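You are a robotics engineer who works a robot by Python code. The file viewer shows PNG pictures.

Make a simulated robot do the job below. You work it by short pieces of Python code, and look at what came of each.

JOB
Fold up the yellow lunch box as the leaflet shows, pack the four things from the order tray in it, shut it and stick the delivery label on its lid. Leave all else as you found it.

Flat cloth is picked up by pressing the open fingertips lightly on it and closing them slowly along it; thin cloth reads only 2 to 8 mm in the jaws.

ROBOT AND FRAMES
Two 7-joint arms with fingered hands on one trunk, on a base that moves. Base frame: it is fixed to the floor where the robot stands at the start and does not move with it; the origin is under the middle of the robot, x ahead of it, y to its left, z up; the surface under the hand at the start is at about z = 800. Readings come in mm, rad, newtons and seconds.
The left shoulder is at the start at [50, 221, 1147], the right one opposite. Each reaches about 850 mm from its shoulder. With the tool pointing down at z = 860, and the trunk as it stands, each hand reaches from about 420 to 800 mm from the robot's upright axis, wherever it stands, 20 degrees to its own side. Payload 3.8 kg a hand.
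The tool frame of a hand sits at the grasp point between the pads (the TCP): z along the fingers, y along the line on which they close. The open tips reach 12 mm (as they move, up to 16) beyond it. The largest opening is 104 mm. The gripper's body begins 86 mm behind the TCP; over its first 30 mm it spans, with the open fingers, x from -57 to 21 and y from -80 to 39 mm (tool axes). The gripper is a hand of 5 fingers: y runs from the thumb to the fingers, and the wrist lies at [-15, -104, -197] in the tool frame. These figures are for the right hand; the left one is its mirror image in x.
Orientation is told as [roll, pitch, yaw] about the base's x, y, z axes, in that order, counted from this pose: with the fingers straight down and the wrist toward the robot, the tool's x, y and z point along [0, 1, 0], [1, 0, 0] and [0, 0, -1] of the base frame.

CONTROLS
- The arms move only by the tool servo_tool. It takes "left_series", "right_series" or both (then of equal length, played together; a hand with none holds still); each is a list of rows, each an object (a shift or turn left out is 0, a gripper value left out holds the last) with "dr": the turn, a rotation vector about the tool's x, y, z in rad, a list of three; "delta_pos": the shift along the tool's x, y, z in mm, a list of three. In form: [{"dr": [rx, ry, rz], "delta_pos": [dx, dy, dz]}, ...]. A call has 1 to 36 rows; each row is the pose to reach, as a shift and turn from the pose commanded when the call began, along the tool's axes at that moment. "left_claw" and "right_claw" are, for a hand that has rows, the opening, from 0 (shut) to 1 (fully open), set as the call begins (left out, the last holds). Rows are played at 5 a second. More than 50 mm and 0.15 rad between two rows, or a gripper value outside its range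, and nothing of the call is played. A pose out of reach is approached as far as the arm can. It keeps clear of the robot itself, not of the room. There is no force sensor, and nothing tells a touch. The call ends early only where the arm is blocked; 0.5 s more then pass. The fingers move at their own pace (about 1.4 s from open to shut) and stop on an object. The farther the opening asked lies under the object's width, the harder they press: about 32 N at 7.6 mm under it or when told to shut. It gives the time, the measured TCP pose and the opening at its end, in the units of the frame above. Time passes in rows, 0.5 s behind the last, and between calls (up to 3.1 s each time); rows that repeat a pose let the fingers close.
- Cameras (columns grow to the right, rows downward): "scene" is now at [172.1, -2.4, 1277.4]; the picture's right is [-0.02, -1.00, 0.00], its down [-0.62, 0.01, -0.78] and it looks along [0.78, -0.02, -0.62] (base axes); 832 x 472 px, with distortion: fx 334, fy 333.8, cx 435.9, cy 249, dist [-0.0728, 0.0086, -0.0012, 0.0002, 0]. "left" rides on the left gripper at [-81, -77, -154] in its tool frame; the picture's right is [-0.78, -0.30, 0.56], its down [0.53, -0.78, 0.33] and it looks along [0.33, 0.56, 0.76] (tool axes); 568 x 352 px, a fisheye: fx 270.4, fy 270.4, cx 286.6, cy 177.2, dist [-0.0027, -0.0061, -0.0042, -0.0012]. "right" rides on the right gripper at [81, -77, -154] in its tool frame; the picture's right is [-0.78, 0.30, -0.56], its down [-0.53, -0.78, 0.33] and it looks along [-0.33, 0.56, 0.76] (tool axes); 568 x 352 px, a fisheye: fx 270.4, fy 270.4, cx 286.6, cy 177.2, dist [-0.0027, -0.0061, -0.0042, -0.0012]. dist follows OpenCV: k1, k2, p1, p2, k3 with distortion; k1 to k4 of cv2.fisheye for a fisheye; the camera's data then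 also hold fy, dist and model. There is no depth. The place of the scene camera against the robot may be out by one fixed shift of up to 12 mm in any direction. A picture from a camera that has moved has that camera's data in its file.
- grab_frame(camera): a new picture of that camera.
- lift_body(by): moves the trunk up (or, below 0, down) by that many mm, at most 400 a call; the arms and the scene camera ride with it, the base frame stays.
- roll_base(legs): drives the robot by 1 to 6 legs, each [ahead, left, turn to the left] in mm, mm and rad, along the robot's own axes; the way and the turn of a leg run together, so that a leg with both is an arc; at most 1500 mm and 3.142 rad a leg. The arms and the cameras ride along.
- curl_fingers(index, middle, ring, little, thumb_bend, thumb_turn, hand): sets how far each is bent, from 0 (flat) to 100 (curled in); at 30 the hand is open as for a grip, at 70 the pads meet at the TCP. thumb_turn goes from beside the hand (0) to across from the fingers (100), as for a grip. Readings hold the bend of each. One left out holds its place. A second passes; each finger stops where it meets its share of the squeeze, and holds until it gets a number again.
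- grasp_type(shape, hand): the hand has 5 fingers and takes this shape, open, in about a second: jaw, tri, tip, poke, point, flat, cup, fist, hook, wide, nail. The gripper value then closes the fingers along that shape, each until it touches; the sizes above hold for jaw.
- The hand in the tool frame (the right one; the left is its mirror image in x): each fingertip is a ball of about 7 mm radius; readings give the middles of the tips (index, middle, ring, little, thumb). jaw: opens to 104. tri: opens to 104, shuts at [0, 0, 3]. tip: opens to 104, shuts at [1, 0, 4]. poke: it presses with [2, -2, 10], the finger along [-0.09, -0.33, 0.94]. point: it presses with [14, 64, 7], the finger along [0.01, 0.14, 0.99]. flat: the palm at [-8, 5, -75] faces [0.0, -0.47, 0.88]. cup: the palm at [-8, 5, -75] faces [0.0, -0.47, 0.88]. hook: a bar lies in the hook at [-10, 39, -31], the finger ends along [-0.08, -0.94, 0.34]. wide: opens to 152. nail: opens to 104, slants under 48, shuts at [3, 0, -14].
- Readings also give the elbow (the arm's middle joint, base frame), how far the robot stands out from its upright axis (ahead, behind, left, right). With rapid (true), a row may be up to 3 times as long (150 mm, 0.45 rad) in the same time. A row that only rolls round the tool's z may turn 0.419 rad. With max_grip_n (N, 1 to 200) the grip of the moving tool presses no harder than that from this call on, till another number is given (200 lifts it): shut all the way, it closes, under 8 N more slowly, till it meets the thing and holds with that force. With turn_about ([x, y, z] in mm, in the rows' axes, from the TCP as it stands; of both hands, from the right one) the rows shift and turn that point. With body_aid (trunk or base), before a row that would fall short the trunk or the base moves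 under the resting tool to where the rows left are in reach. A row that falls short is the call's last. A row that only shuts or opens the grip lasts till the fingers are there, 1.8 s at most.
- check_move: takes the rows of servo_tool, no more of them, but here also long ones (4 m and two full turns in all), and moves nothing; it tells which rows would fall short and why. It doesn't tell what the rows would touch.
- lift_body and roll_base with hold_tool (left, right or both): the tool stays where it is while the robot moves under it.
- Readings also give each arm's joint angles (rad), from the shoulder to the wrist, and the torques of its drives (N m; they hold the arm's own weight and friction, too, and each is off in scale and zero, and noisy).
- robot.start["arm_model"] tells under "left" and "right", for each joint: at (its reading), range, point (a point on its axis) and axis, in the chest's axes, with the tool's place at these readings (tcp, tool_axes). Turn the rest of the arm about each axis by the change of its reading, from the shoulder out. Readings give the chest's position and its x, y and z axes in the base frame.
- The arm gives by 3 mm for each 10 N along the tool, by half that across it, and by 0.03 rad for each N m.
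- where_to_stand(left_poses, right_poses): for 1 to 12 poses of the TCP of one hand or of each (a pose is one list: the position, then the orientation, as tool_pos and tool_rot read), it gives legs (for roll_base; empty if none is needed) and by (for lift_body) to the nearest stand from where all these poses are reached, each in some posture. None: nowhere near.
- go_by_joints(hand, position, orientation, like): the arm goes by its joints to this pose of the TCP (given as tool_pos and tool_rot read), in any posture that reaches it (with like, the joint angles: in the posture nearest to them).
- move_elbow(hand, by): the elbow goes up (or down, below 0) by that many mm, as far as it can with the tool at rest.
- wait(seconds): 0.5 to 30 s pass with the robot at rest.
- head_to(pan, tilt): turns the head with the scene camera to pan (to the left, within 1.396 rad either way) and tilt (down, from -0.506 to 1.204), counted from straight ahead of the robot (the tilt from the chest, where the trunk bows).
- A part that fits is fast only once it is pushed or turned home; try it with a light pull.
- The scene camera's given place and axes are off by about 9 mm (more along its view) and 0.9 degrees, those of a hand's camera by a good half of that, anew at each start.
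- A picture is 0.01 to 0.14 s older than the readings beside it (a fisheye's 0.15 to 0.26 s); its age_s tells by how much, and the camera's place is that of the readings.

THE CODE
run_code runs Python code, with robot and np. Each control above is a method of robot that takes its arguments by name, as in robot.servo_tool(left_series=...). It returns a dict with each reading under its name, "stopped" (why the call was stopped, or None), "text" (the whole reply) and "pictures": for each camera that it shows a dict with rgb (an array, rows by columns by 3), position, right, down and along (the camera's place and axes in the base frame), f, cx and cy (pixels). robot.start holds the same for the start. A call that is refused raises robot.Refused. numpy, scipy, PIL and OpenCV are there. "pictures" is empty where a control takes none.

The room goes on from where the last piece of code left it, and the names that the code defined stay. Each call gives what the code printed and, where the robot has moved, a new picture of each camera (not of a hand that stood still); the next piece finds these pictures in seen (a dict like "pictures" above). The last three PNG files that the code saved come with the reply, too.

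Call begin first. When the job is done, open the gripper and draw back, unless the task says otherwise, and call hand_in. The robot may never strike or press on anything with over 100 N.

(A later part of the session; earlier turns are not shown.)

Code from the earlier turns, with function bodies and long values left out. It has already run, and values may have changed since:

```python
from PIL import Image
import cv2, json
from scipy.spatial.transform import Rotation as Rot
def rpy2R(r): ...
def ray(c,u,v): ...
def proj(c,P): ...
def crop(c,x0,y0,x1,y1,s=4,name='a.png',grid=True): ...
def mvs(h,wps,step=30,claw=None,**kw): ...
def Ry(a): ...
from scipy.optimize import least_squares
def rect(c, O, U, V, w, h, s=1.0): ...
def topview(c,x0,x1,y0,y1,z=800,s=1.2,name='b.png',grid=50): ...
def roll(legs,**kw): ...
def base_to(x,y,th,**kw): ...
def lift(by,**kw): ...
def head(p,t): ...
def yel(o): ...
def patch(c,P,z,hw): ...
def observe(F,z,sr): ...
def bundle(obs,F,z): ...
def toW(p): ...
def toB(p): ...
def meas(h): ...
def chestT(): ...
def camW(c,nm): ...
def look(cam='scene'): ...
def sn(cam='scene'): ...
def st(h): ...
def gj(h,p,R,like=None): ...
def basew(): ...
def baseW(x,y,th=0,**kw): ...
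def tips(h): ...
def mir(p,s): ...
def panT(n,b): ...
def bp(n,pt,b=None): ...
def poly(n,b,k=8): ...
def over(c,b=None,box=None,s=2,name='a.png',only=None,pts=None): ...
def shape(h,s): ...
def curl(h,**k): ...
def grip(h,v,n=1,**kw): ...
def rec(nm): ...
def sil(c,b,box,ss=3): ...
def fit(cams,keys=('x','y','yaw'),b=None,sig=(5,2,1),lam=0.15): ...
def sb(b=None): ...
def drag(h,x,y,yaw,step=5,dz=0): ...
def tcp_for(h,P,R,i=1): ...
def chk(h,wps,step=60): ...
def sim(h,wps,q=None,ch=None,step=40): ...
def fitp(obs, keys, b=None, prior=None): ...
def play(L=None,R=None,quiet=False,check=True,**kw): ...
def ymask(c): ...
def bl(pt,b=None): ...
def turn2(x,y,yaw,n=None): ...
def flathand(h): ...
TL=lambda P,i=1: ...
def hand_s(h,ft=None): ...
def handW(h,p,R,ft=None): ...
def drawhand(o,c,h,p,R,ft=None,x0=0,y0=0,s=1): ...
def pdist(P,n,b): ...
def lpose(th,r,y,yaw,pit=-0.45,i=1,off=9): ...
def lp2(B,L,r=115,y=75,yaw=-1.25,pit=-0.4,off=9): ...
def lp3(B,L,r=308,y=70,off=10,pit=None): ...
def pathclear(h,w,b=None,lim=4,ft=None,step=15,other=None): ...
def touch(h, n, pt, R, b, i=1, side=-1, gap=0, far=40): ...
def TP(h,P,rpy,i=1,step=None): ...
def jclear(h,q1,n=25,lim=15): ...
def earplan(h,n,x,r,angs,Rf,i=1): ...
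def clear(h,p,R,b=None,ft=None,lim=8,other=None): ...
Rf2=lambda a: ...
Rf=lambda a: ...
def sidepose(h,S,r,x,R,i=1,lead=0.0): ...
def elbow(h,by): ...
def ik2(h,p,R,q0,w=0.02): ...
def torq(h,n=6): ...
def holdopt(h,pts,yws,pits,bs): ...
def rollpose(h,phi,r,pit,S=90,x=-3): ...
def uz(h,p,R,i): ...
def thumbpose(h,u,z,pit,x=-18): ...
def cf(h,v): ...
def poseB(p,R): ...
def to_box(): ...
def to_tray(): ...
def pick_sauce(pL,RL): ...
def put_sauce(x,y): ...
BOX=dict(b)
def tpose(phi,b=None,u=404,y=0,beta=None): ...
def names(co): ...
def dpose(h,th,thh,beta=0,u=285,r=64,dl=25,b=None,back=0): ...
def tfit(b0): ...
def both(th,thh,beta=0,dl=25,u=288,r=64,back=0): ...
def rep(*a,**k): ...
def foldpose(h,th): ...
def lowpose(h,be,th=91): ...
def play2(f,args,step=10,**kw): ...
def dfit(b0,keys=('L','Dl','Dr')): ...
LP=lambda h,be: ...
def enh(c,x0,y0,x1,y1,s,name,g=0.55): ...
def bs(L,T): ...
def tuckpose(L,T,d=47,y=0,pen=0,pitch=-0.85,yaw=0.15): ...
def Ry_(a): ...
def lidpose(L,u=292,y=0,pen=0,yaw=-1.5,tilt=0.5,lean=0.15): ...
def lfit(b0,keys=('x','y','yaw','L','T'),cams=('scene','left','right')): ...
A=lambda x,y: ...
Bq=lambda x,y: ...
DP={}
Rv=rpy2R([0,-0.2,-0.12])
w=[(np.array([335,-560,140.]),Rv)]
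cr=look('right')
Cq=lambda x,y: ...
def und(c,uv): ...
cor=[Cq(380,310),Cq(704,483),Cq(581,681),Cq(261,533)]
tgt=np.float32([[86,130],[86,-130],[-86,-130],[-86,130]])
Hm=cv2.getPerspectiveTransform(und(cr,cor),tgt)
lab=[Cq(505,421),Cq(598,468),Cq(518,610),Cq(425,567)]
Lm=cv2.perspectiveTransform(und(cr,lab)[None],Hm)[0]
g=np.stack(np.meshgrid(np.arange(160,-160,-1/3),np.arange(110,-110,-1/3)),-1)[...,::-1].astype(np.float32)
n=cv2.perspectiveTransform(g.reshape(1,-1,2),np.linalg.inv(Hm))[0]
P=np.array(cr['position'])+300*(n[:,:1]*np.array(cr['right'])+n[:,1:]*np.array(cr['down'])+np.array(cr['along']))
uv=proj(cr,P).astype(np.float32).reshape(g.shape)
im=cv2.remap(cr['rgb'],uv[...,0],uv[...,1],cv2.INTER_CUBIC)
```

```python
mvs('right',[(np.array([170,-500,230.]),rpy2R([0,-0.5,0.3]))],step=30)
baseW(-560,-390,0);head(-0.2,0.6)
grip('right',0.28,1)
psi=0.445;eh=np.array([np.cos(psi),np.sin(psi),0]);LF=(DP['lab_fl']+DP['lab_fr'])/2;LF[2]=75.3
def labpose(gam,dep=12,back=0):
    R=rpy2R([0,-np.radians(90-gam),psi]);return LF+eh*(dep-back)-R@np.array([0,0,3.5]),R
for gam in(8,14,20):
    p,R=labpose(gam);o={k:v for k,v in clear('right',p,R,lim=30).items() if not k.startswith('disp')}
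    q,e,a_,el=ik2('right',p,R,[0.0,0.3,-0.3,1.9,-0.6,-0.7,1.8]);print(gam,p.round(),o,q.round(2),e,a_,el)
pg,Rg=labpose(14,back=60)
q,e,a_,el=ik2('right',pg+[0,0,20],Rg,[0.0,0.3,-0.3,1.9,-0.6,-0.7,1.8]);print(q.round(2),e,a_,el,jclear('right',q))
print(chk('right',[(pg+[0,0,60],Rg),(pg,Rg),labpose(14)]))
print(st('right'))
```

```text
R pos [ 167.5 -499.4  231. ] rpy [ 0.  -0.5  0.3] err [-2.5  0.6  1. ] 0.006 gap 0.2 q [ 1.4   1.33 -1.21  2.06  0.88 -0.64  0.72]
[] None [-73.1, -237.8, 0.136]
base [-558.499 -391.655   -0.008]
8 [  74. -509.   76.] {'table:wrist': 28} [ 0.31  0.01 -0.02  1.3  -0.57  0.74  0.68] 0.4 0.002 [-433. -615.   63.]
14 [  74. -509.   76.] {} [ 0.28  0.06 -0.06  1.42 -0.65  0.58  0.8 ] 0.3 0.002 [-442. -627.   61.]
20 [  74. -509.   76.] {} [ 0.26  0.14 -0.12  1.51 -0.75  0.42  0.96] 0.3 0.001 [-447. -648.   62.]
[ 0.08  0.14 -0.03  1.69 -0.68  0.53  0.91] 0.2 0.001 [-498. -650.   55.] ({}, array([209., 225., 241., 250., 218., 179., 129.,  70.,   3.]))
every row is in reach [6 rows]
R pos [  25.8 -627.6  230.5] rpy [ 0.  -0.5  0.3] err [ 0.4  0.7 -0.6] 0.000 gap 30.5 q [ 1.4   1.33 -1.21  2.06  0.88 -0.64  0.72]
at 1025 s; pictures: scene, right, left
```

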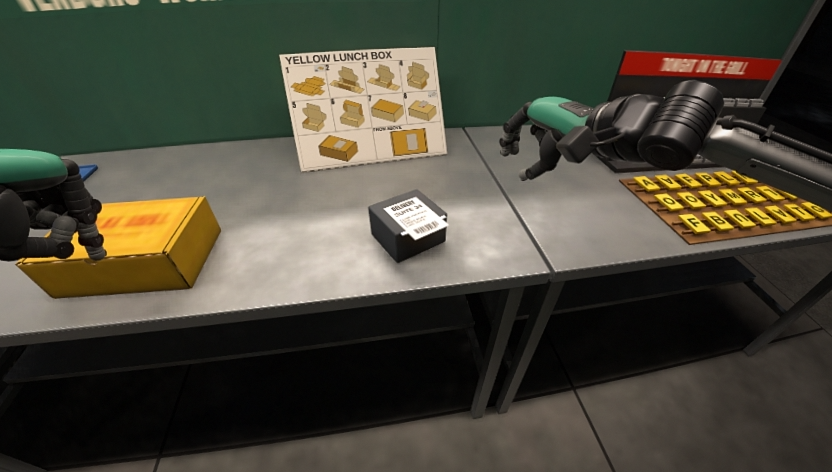

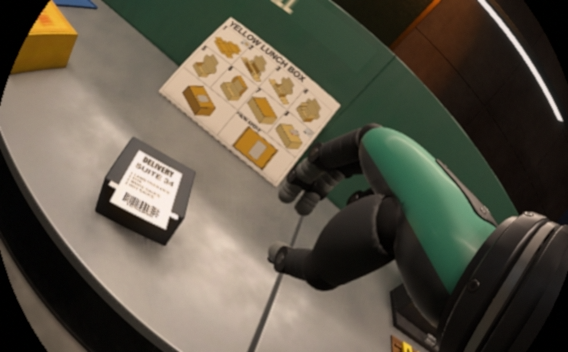

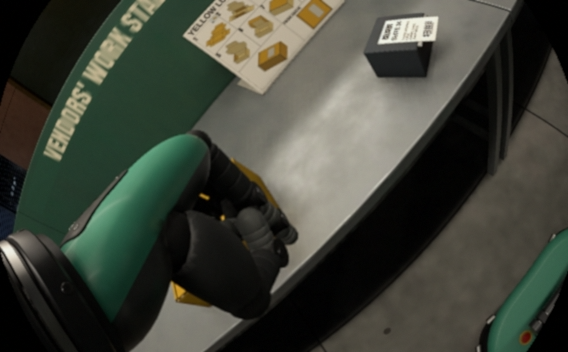

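```python
GAM=12
pg,Rg=labpose(GAM,back=55)
mvs('right',[(pg+[-10,-5,70],Rg),(pg,Rg)],step=25)
c=look('scene');cr=look('right')
LABP=np.array([DP[k] for k in('lab_bl','lab_br','lab_fr','lab_fl')])
over(cr,BOX,box=(150,100,420,320),s=4,name='b.png',only=[],pts=np.r_[LABP,tips('right')[[0,1,4]]])
over(c,BOX,box=(350,170,520,330),s=6,name='a.png',only=[],pts=np.r_[LABP,tips('right')[[0,1,4]]])
print(tips('right'))
```

```text
R pos [  24.9 -531.6   75.7] rpy [-0.01 -1.36  0.45] err [ 0.5  1.3 -0.3] 0.004 gap 30.8 q [ 0.52  0.8  -0.98  1.57 -2.08 -0.82  2.88]
Traceback (most recent call last):
  File "code179", line 5, in <module>
    c=look('scene');cr=look('right')
  File "code16", line 14, in look
    c=camW(snap(cam),cam);PIC[cam]=c;return c
  File "code16", line 10, in camW
    d=cor(c,nm);d['position']=toW(d['position'])
TypeError: 'list' object is not callable
at 1028 s; pictures: scene, right
```

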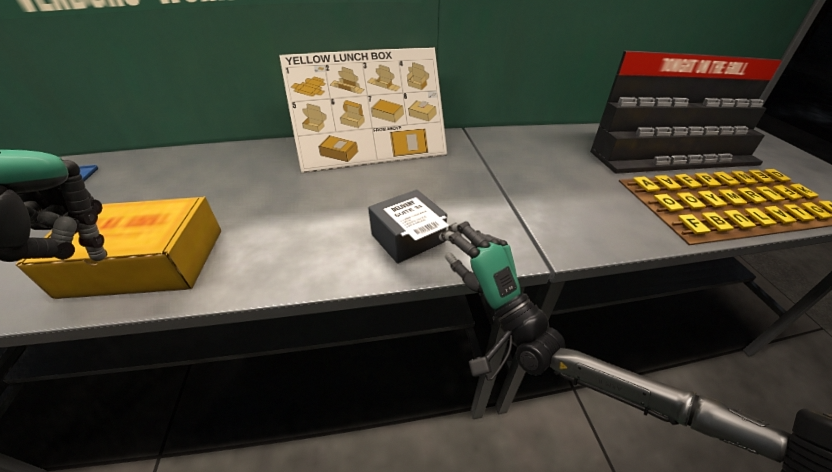

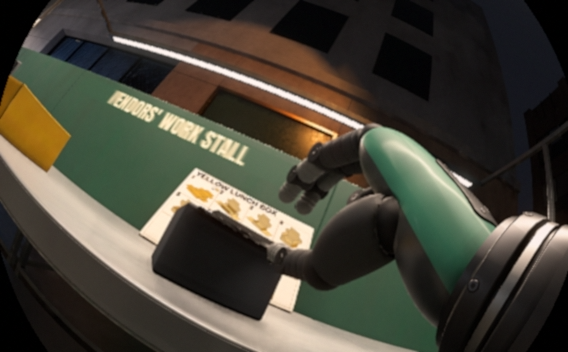

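```python
import linecache,ast
defs={}
for i in range(0,185):
    src=''.join(linecache.getlines(f'code{i}'))
    if not src: continue
    try: t=ast.parse(src)
    except Exception: continue
    for n_ in t.body:
        if isinstance(n_,ast.FunctionDef): defs[n_.name]=(i,ast.get_source_segment(src,n_))
lost=[k for k in defs if not callable(globals().get(k))];print(lost)
print(defs.get('cor'))
```

```text
['cor', 'arc']
(14, "def cor(c,name,off=None):\n    o=OFF[name] if off is None else off\n    if 'raw' in c: c=c['raw']\n    Rc=np.array([c['right'],c['down'],c['along']]).T\n    u,_,vt=np.linalg.svd(Rc);Rc=u@vt\n    Rn=Rc@Rot.from_rotvec(o[3:]).as_matrix()\n    d=dict(c);d['raw']=c;d['position']=np.array(c['position'])+Rc@o[:3];d['right'],d['down'],d['along']=Rn.T\n    return d")
at 1028 s; pictures: none, as the robot has not moved
```

```python
exec(defs['cor'][1],globals())
c=look('scene');cr=look('right')
LABP=np.array([DP[k] for k in('lab_bl','lab_br','lab_fr','lab_fl')])
cr2=dict(cr);cr2['rgb']=(255*(cr['rgb']/255.)**0.6).astype(np.uint8)
over(cr2,BOX,box=(140,150,340,330),s=5,name='b.png',only=[],pts=np.r_[LABP,tips('right')[[0,1,4]]])
over(c,BOX,box=(350,170,520,330),s=6,name='a.png',only=[],pts=np.r_[LABP,tips('right')[[0,1,4]]])
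print(tips('right'));print(chk('right',[labpose(GAM)]))
```

```text
[[  28.77  -519.913   97.191]
 [  36.865 -536.329   95.741]
 [ -13.517 -578.8     80.371]
 [ -15.594 -591.328   81.19 ]
 [  23.081 -532.018   51.964]]
every row is in reach [1 rows]
at 1028 s; pictures: scene, b.png, a.png
```

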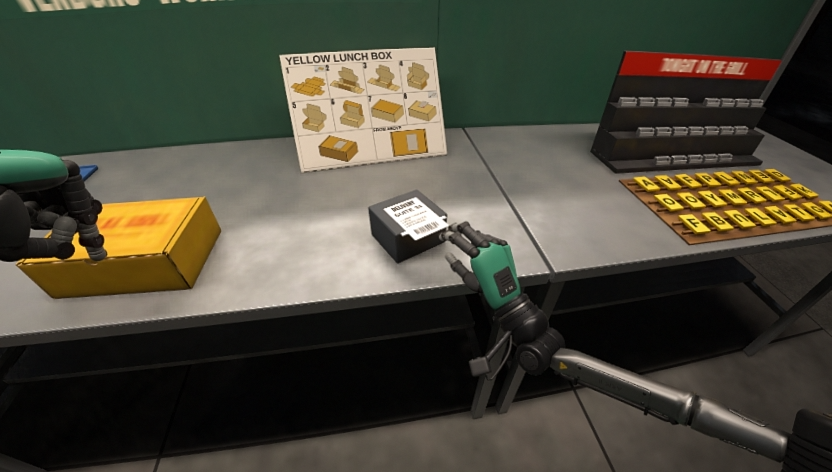

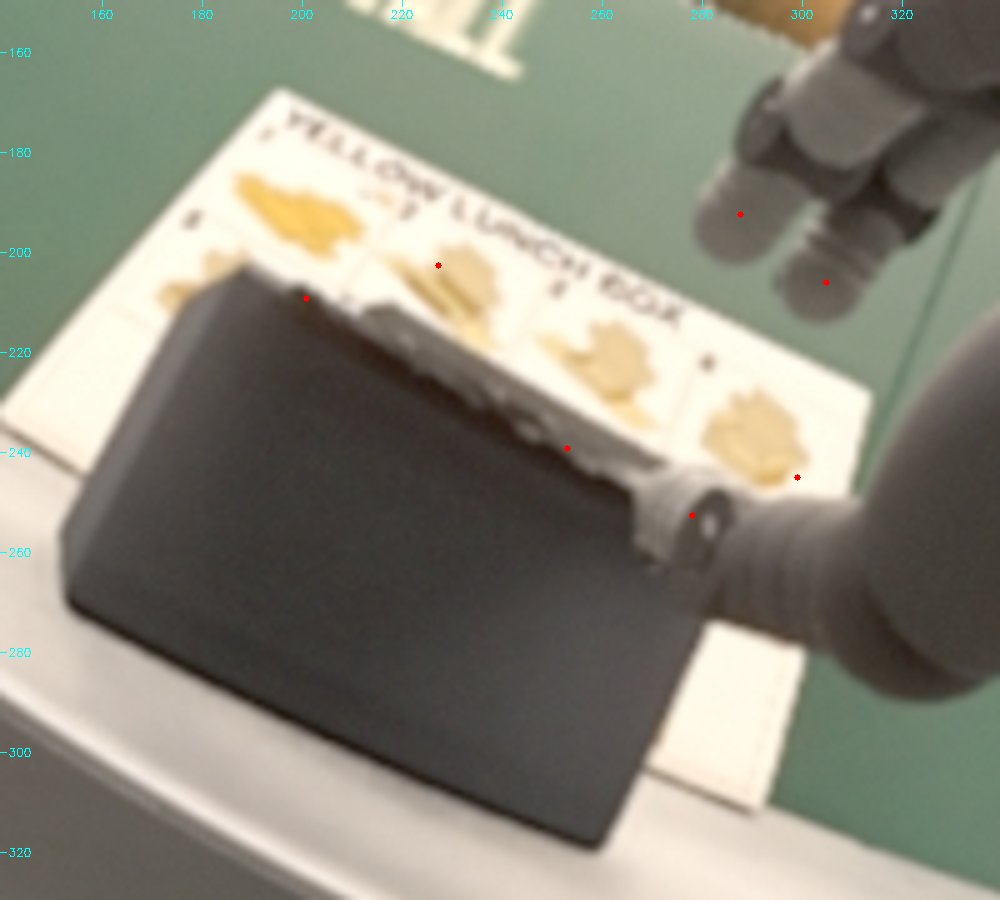

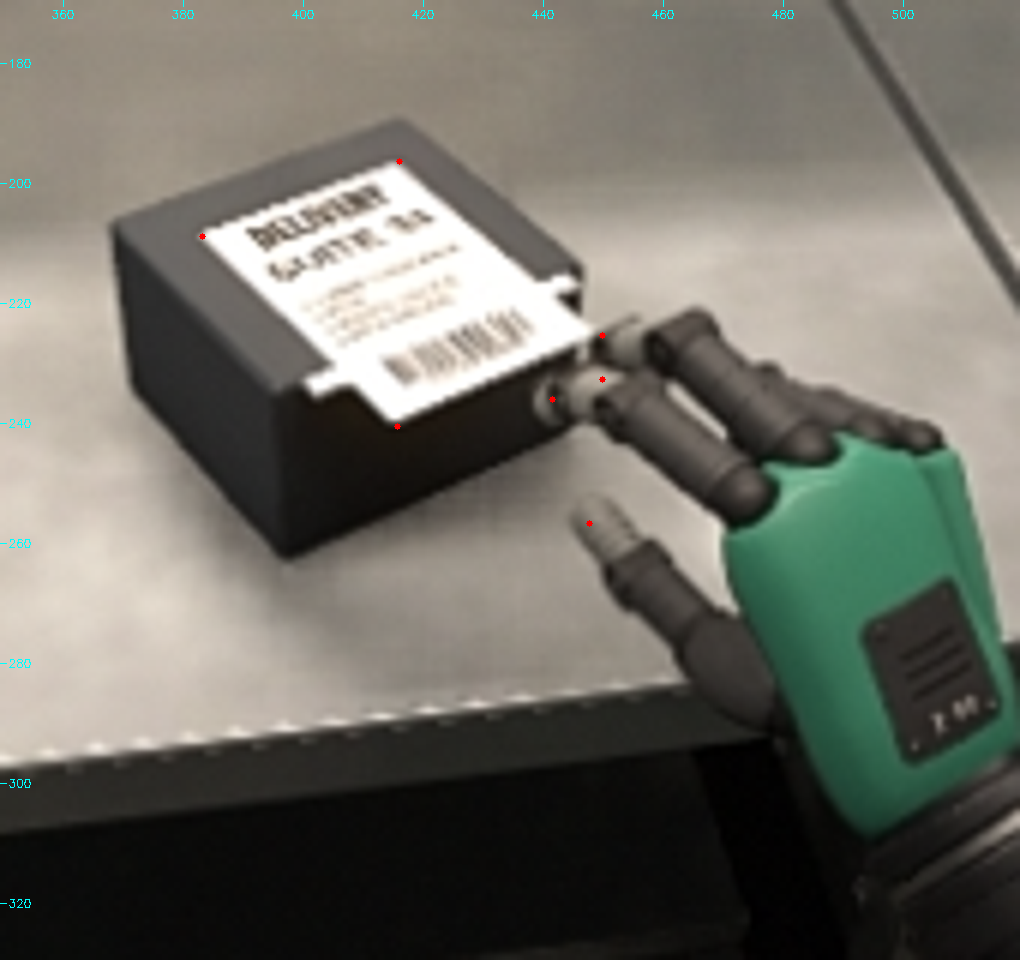

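```python
p1,R1=labpose(GAM,dep=13)
print(chk('right',[(p1,R1),(p1-eh*40+[0,0,30],R1),(np.array([0,-520,170.]),rpy2R([0,-1.3,0.2])),(np.array([0,-500,170.]),rpy2R([0,-1.3,-0.04])),(np.array([70,-500,115.]),rpy2R([0,-1.35,-0.04]))]))
mvs('right',[labpose(GAM,back=15),(p1,R1,5)],step=12)
c=look('scene');cr=look('right')
cr2=dict(cr);cr2['rgb']=(255*(cr['rgb']/255.)**0.6).astype(np.uint8)
over(cr2,BOX,box=(180,150,380,330),s=5,name='b.png',only=[],pts=np.r_[LABP,tips('right')[[0,1,4]]])
over(c,BOX,box=(350,170,520,330),s=6,name='a.png',only=[],pts=np.r_[LABP,tips('right')[[0,1,4]]])
print((tips('right')-LF)@np.array([eh,[-eh[1],eh[0],0],[0,0,1]]).T)
```

```text
every row is in reach [7 rows]
R pos [  76.7 -507.8   76. ] rpy [-0.   -1.36  0.45] err [ 1.8  1.  -0. ] 0.005 gap 30.8 q [ 0.66  0.65 -1.02  1.36 -2.11 -0.78  2.93]
[[ 20.193   8.996  22.187]
 [ 20.468  -9.304  20.726]
 [-43.273 -26.066   5.411]
 [-50.52  -36.495   6.231]
 [  9.819   0.527 -23.034]]
at 1030 s; pictures: scene, right, b.png, a.png
```

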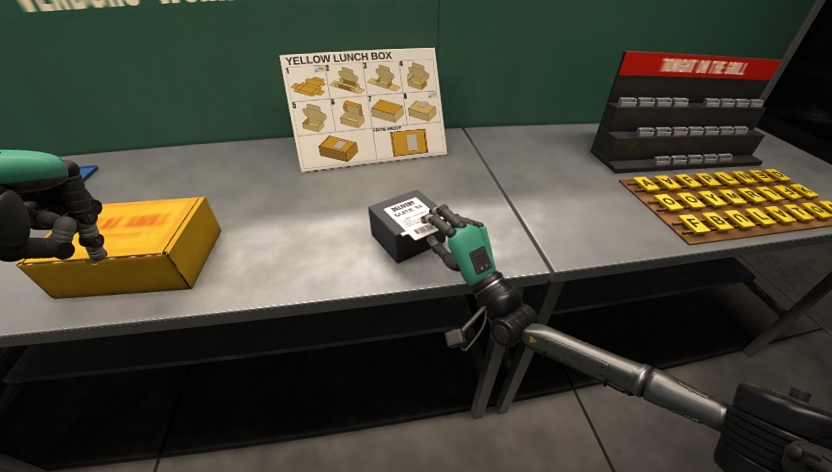

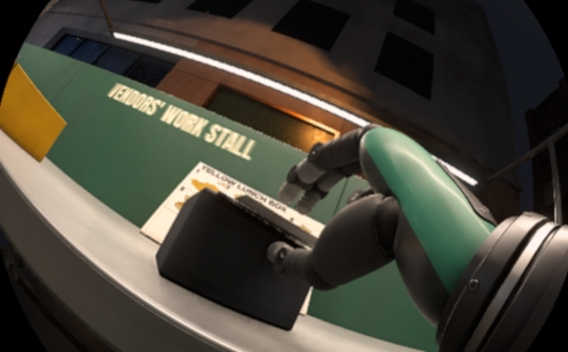

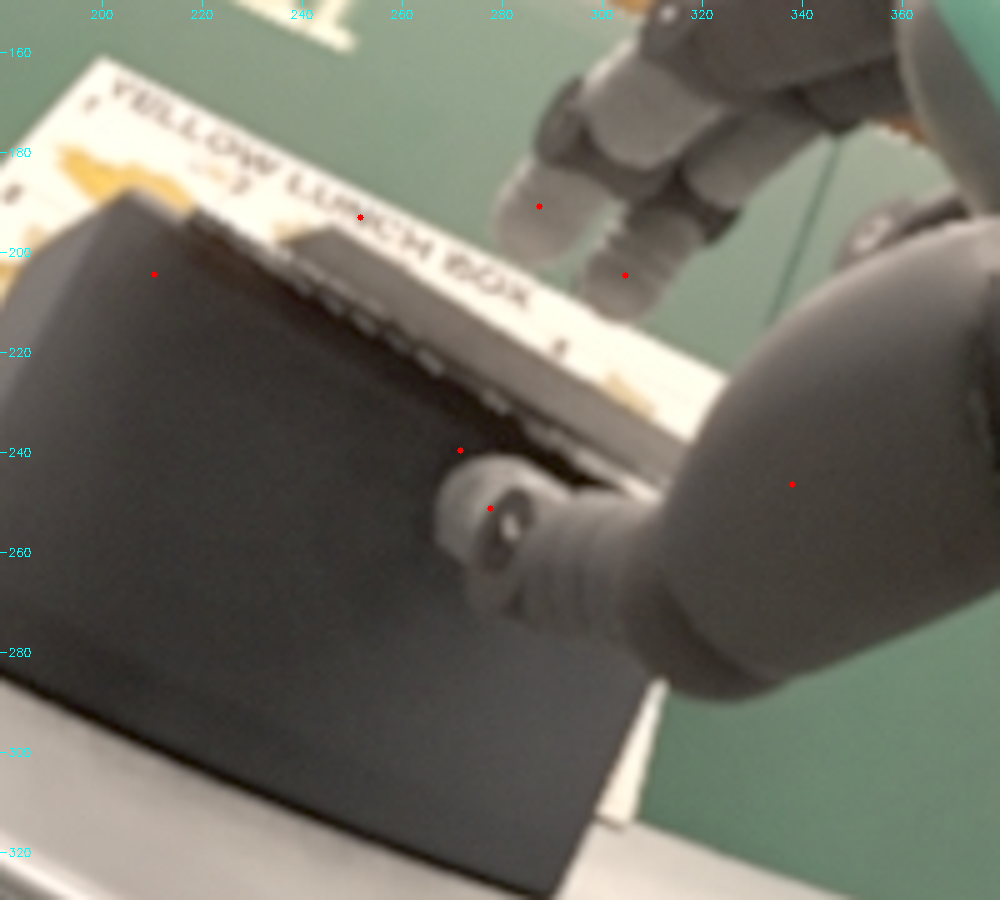

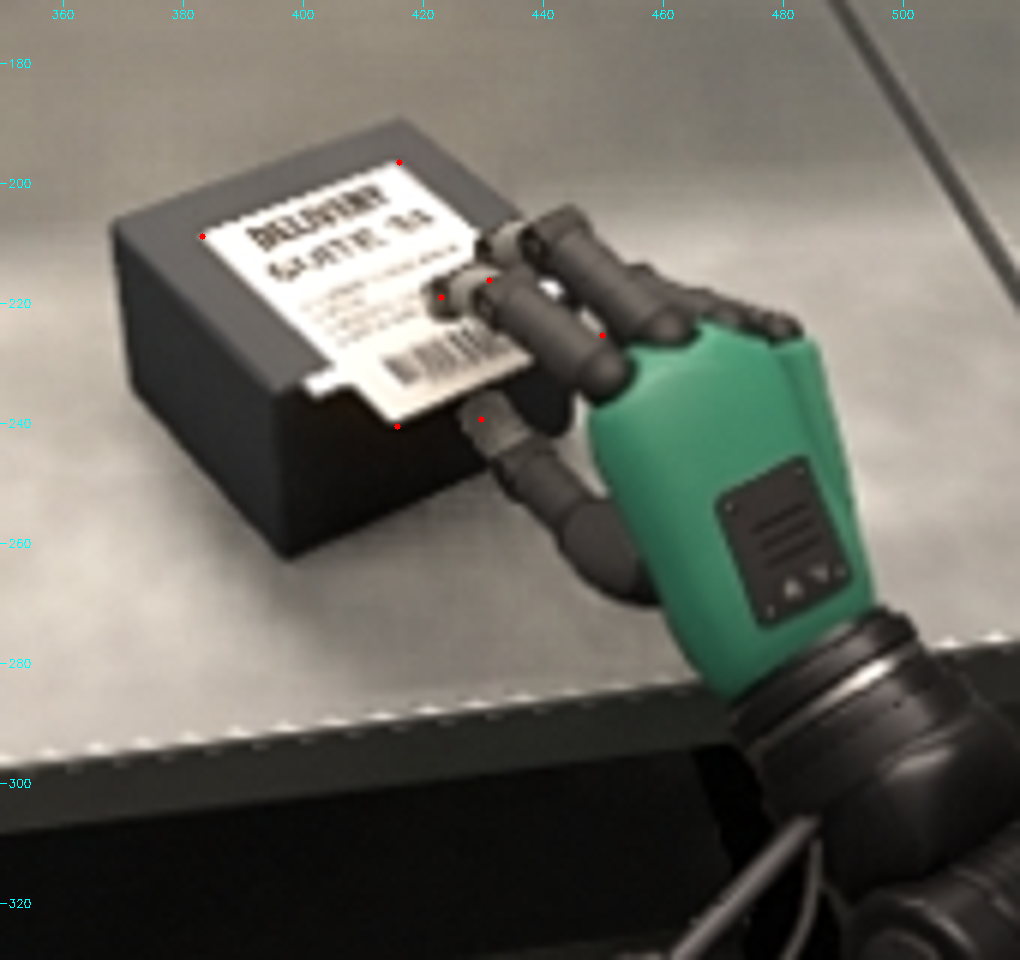

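```python
grip('right',0.0,4,max_grip_n=14)
print(st('right'))
def lablook():
    c=look('scene');cr=look('right')
    cr2=dict(cr);cr2['rgb']=(255*(cr['rgb']/255.)**0.6).astype(np.uint8)
    over(cr2,BOX,box=(160,140,380,330),s=5,name='b.png',only=[],pts=tips('right')[[0,1,4]])
    over(c,BOX,box=(350,150,540,330),s=6,name='a.png',only=[],pts=np.r_[LABP,[DP[k] for k in('top_bl','top_br','bot_fl')]])
    print(((tips('right')-LF)@np.array([eh,[-eh[1],eh[0],0],[0,0,1]]).T)[[0,1,4]]);return c,cr
c,cr=lablook()
```

```text
R pos [  76.5 -507.8   75.8] rpy [ 0.   -1.37  0.45] err [ 1.6  1.  -0.2] 0.005 gap 0.1 q [ 0.66  0.65 -1.02  1.36 -2.11 -0.78  2.93]
[[17.573  9.57   3.928]
 [15.709 -8.233  4.625]
 [12.34  -0.538 -6.116]]
at 1032 s; pictures: scene, right, b.png, a.png
```

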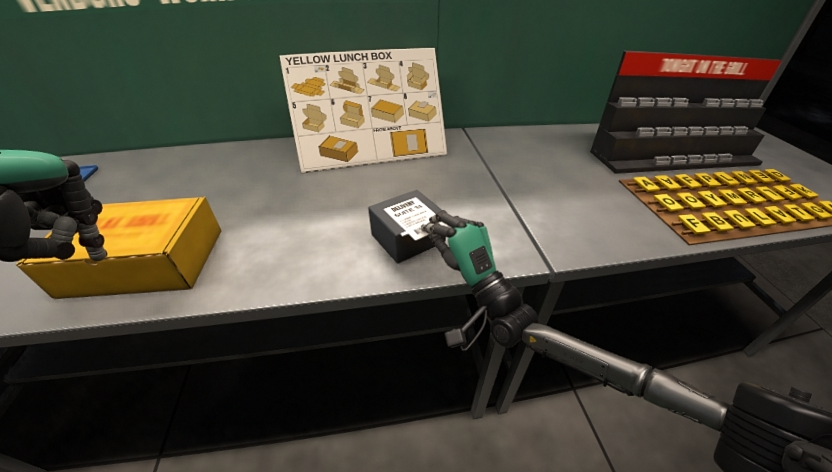

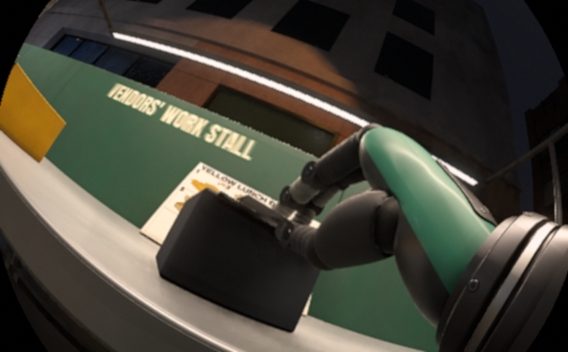

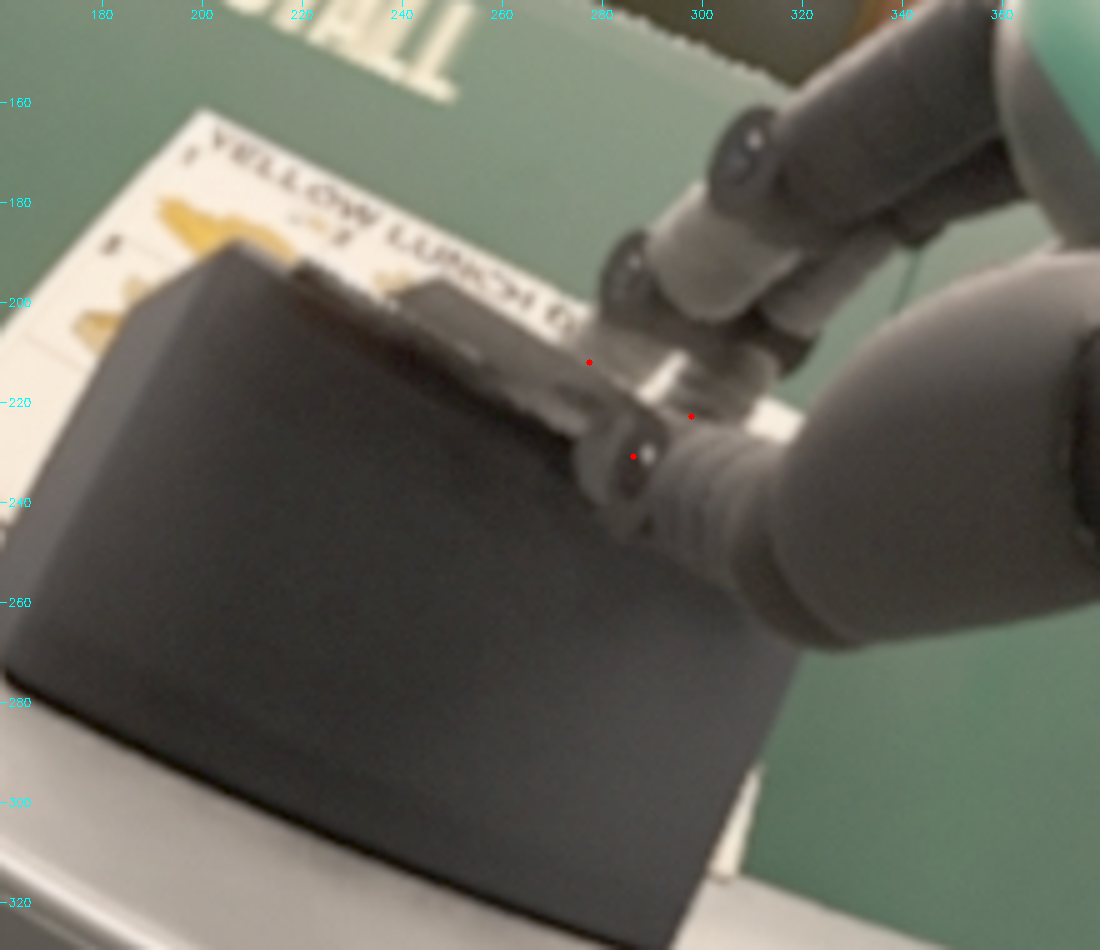

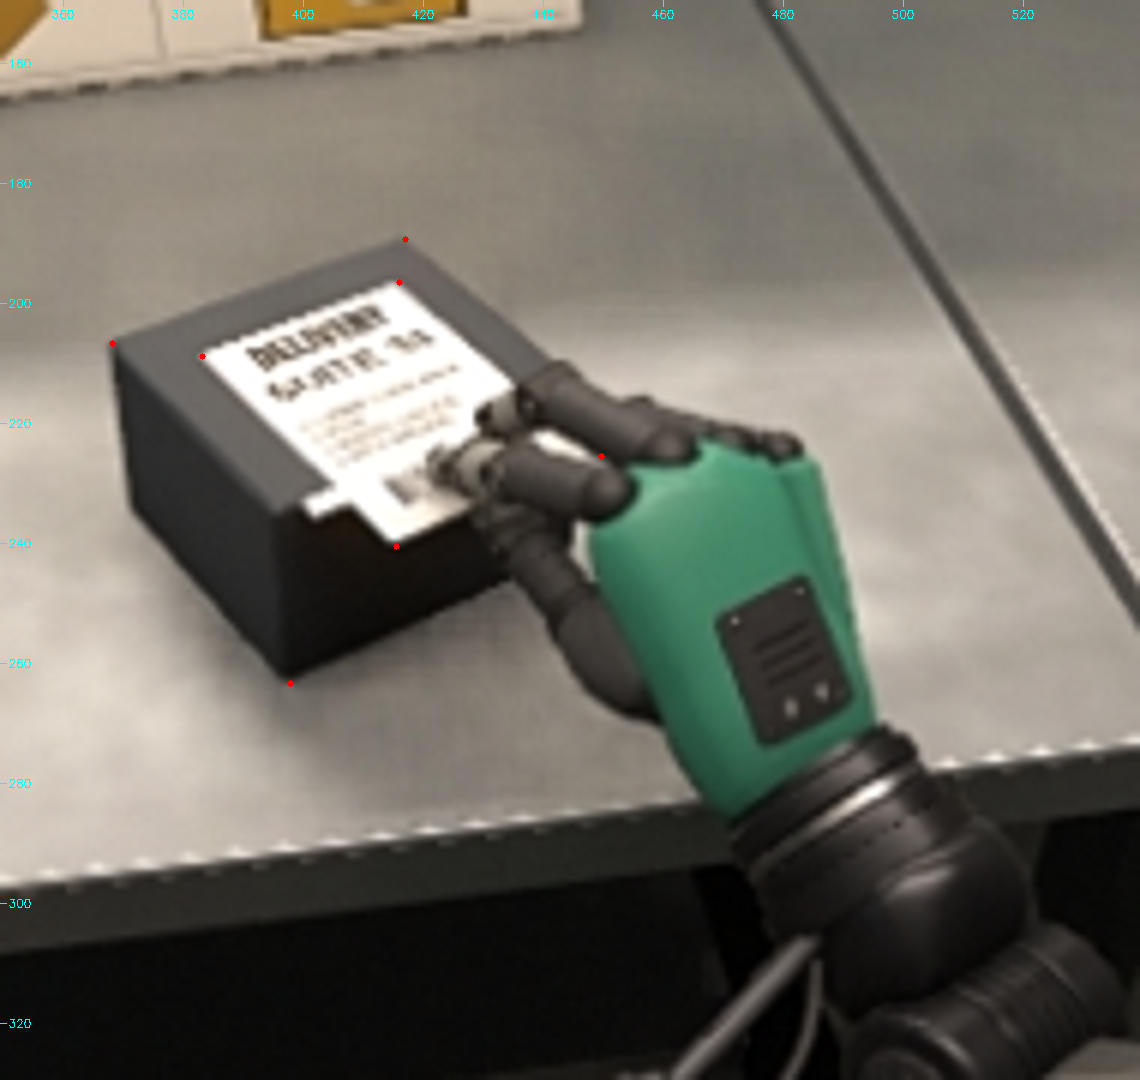

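```python
mvs('right',[(p1-eh*5+[0,0,5],R1),(p1-eh*14+[0,0,12],R1)],step=2.5)
c,cr=lablook()
```

```text
R pos [  62.1 -513.    87.6] rpy [-0.01 -1.36  0.45] err [-0.2  1.8 -0.4] 0.003 gap 0.1 q [ 0.62  0.71 -0.99  1.47 -2.08 -0.76  2.89]
[[ 1.039 10.496 15.458]
 [ 0.422 -6.803 16.43 ]
 [-2.955  0.881  5.684]]
at 1034 s; pictures: scene, right, b.png, a.png
```

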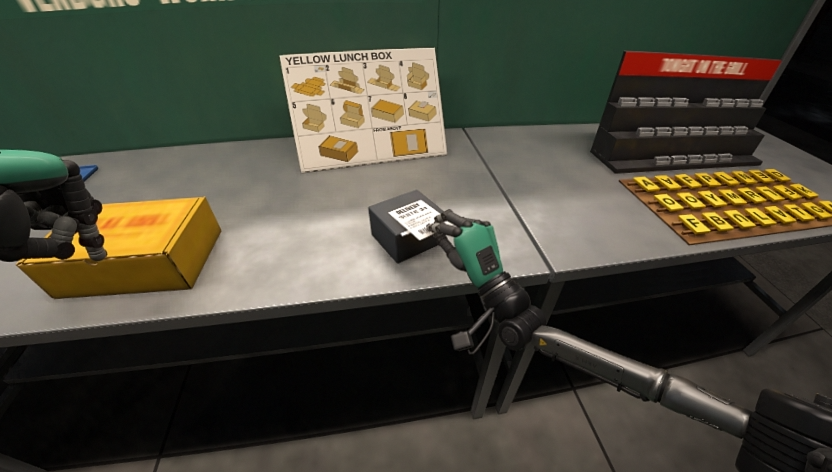

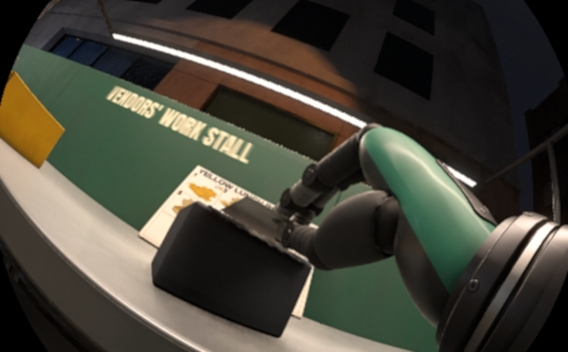

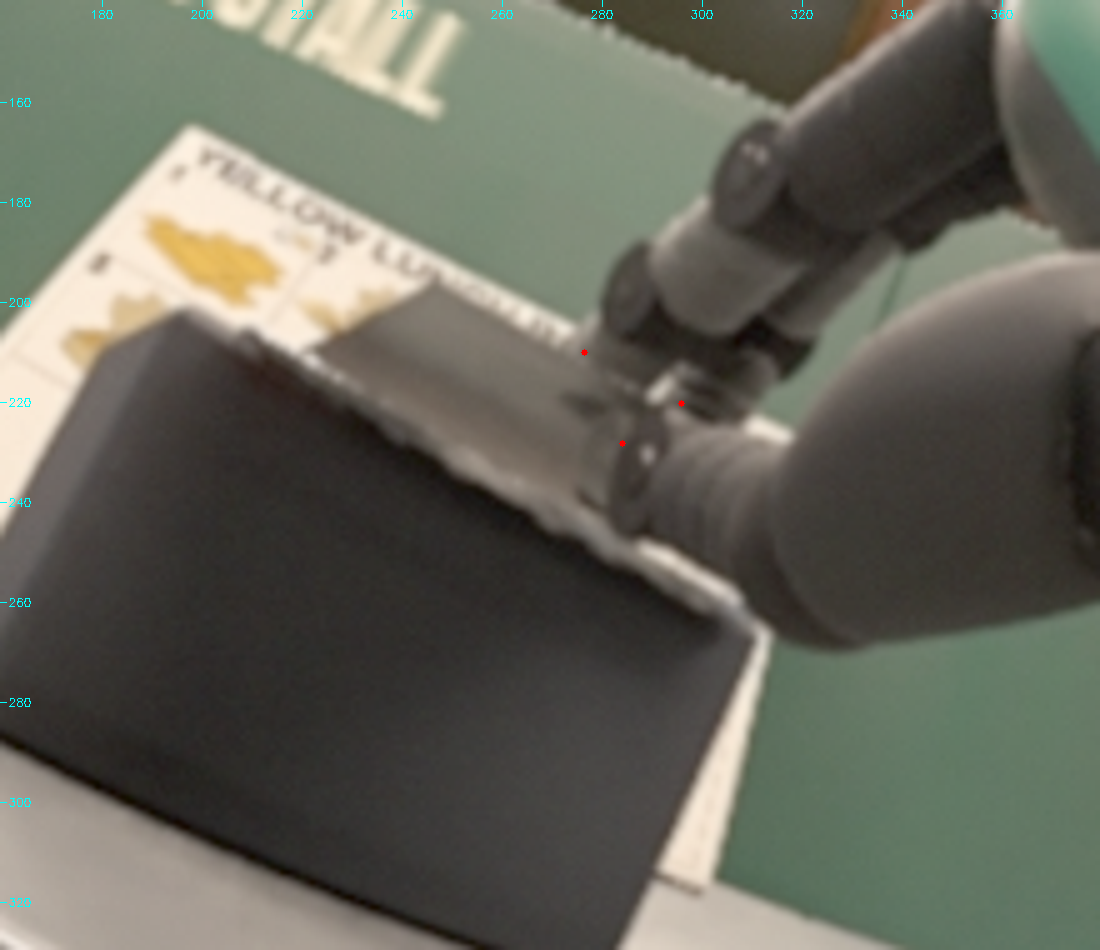

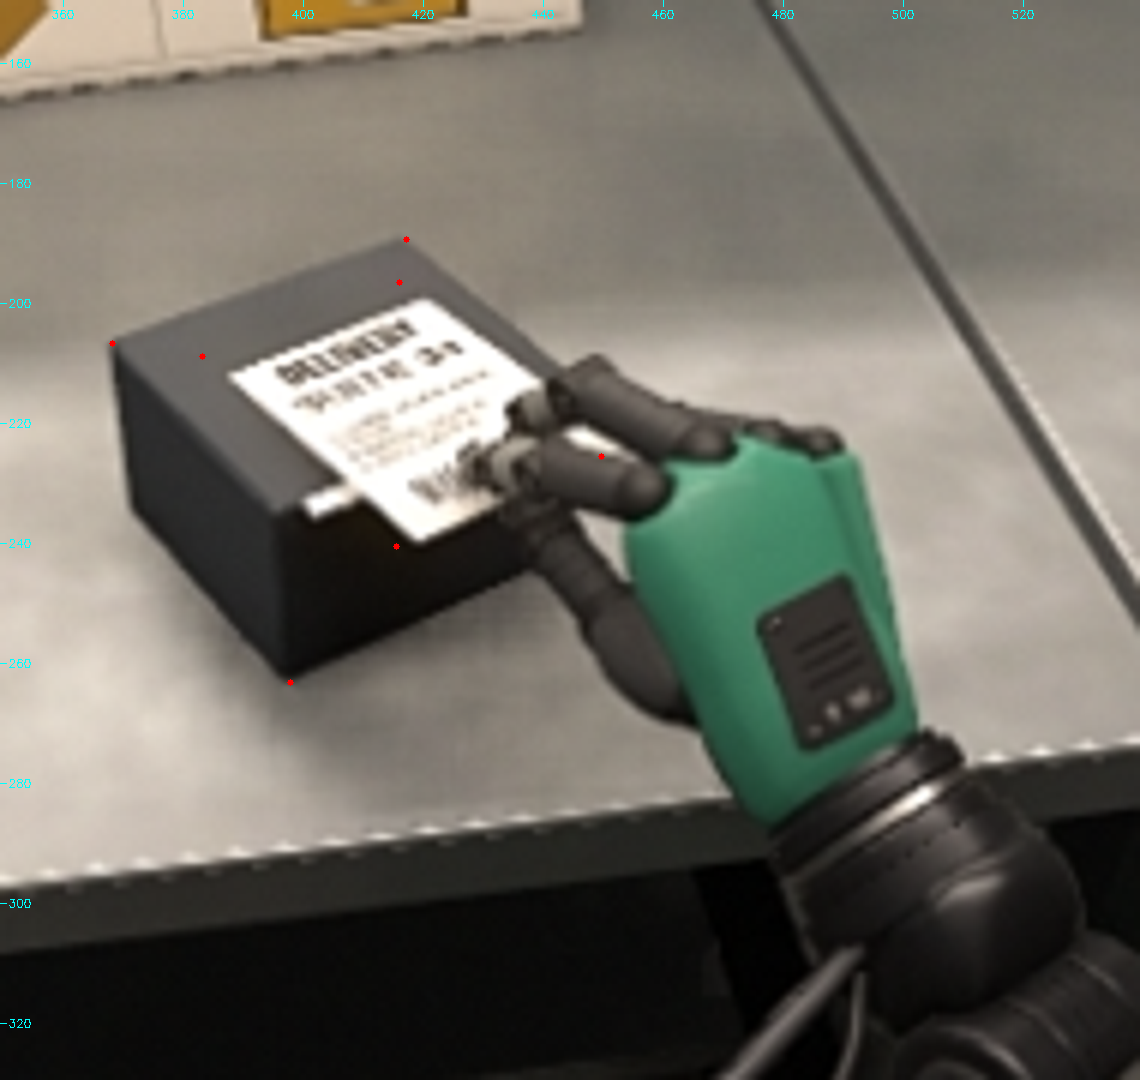

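```python
mvs('right',[(p1-eh*20+[0,0,35],R1,4),(p1-eh*35+[0,0,95],R1,8)])
c,cr=lablook()
```

```text
R pos [  44.2 -521.9  171.3] rpy [-0.01 -1.36  0.45] err [0.9 2.  0.3] 0.003 gap 0.1 q [ 0.54  0.84 -0.82  1.78 -1.88 -0.58  2.7 ]
[[-18.889  10.223  99.151]
 [-19.471  -7.077 100.128]
 [-22.874   0.599  89.383]]
at 1037 s; pictures: scene, right, b.png, a.png
```

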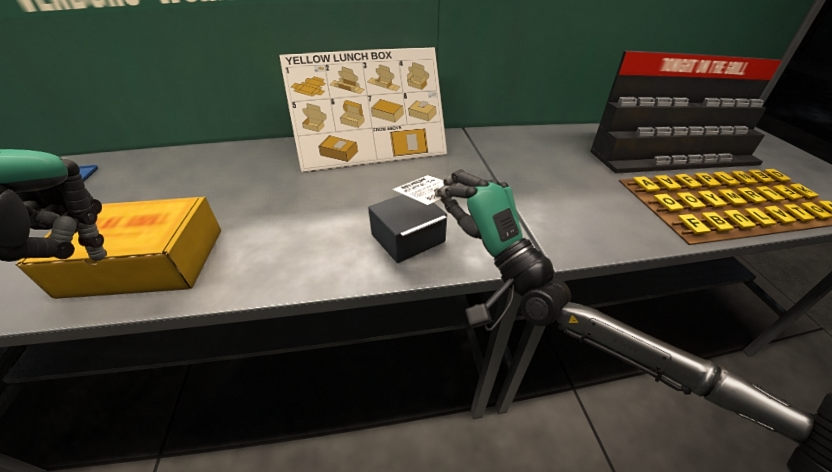

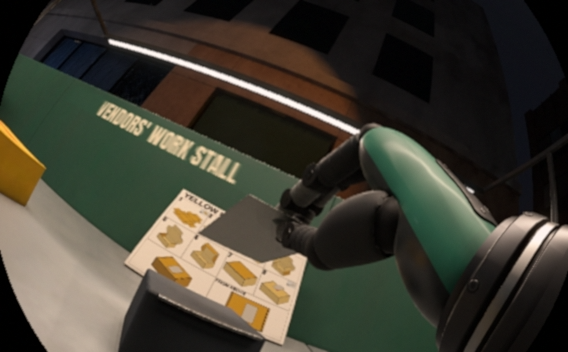

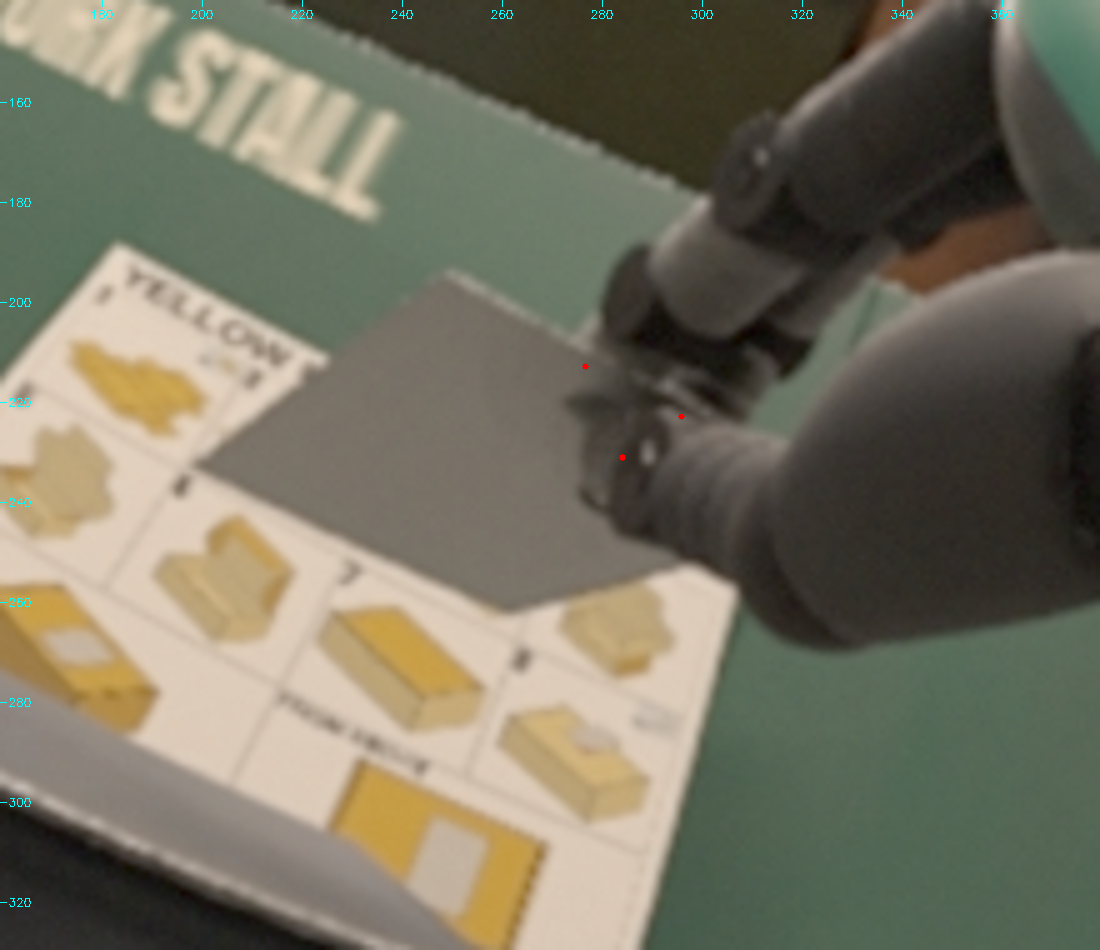

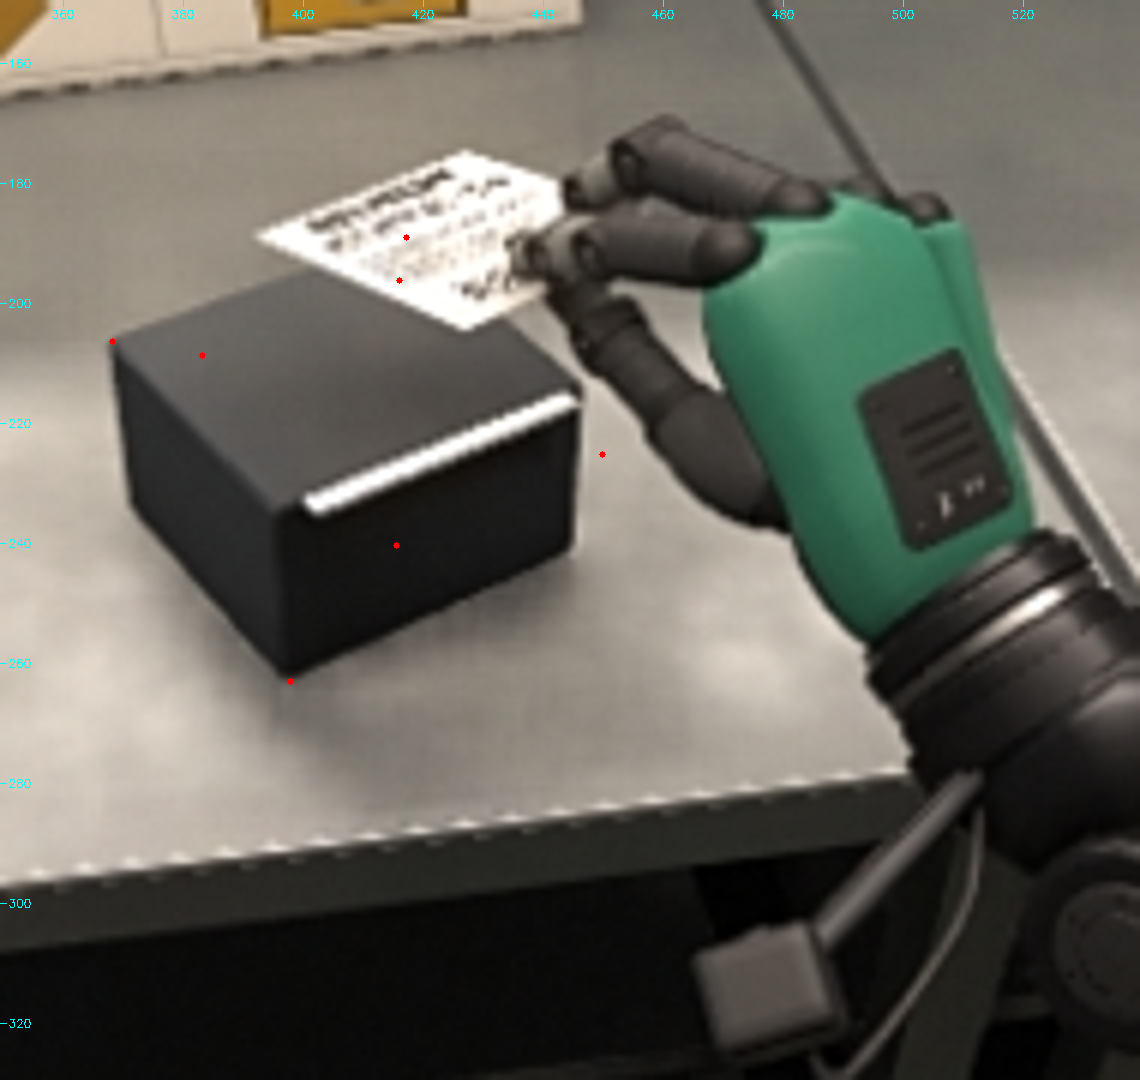

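```python
LC={'bl':[57.6,39,0],'br':[57.6,-39,0],'fl':[-57.6,39,0],'fr':[-57.6,-39,0]}
def labfit(obs,x0):
    def f(x):
        R=Rot.from_euler('xyz',x[3:]/100).as_matrix()
        return np.concatenate([proj(c_,x[:3]+R@np.array(LC[k]))[0]-uv for c_,k,uv in obs])
    s=least_squares(f,np.r_[x0[:3],np.array(x0[3:])*100]);print('res',s.fun.round(1),'pos',s.x[:3].round(1),'rpy',(s.x[3:]/100).round(3))
    return s.x[:3],Rot.from_euler('xyz',s.x[3:]/100).as_matrix()
S_=lambda x,y:np.array([350+x/6-.5,150+y/6-.5]);R_=lambda x,y:np.array([160+x/5-.5,140+y/5-.5])
lp,lR=labfit([(c,'bl',S_(255,238)),(c,'br',S_(468,150)),(c,'fl',S_(465,332)),(cr,'fl',R_(448,272)),(cr,'bl',R_(197,463)),(cr,'br',R_(505,615))],[85,-503,155,0,0.3,0.445])
pm,Rm=meas('right');LABt=Rm.T@(lp-pm);LABR=Rm.T@lR
print(LABt,LABR,((tips('right')-lp)@lR)[[0,1,4]],sep='\n')
```

```text
res [-0.2 -0.6 -0.1  0.1 -0.  -0.2  0.1  0.2 -1.6 -0.2  1.3  0.4] pos [  86.6 -504.1  158.1] rpy [-0.051  0.26   0.43 ]
[-2.261 -3.475 47.574]
[[-0.016  0.999  0.045]
 [-0.053 -0.046  0.998]
 [ 0.998  0.014  0.053]]
[[-43.984  10.108   5.741]
 [-44.548  -7.22    5.713]
 [-45.181   0.972  -5.169]]
at 1037 s; pictures: none, as the robot has not moved
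```

```python
w=[(np.array([0,-490,200.]),rpy2R([0,-1.3,0.25])),(np.array([-30,-450,200.]),rpy2R([0,-1.25,-0.02]))]
print(chk('right',w))
mvs('right',w,step=12)
baseW(-560,100,0);baseW(-455,100,0);head(-0.1,0.55)
print(st('right'));print(st('left'))
c=look('scene');cl=look('left');cr=look('right')
over(c,BOX,box=(300,180,600,420),s=4,name='a.png',only=['L','F','Ul','Ur'])
```

```text
every row is in reach [3 rows]
R pos [ -29.7 -448.4  198.9] rpy [ 0.   -1.25 -0.03] err [ 0.3  1.6 -1.1] 0.004 gap 0.1 q [ 0.27  0.39 -0.77  2.13 -1.31 -0.88  1.38]
[] None [-142.9, 235.3, 0.154]
base [-559.635   86.565    0.01 ]
[] None [-41.2, 267.7, 0.146]
base [-454.336  104.024    0.002]
R pos [ 74.6  48.9 197.5] rpy [-0.   -1.25 -0.02] err [ 0.5  0.  -0.3] 0.000 gap 0.1 q [ 0.27  0.39 -0.77  2.13 -1.31 -0.88  1.38]
L pos [-11.3 367.5 241.4] rpy [ 0.  -0.1 -0.3] err [ 0.4  0.1 -0.3] 0.000 gap 0.0 q [ 0.85  1.56 -0.42  2.31  1.41 -1.12  0.51]
at 1047 s; pictures: scene, right, left, a.png
```

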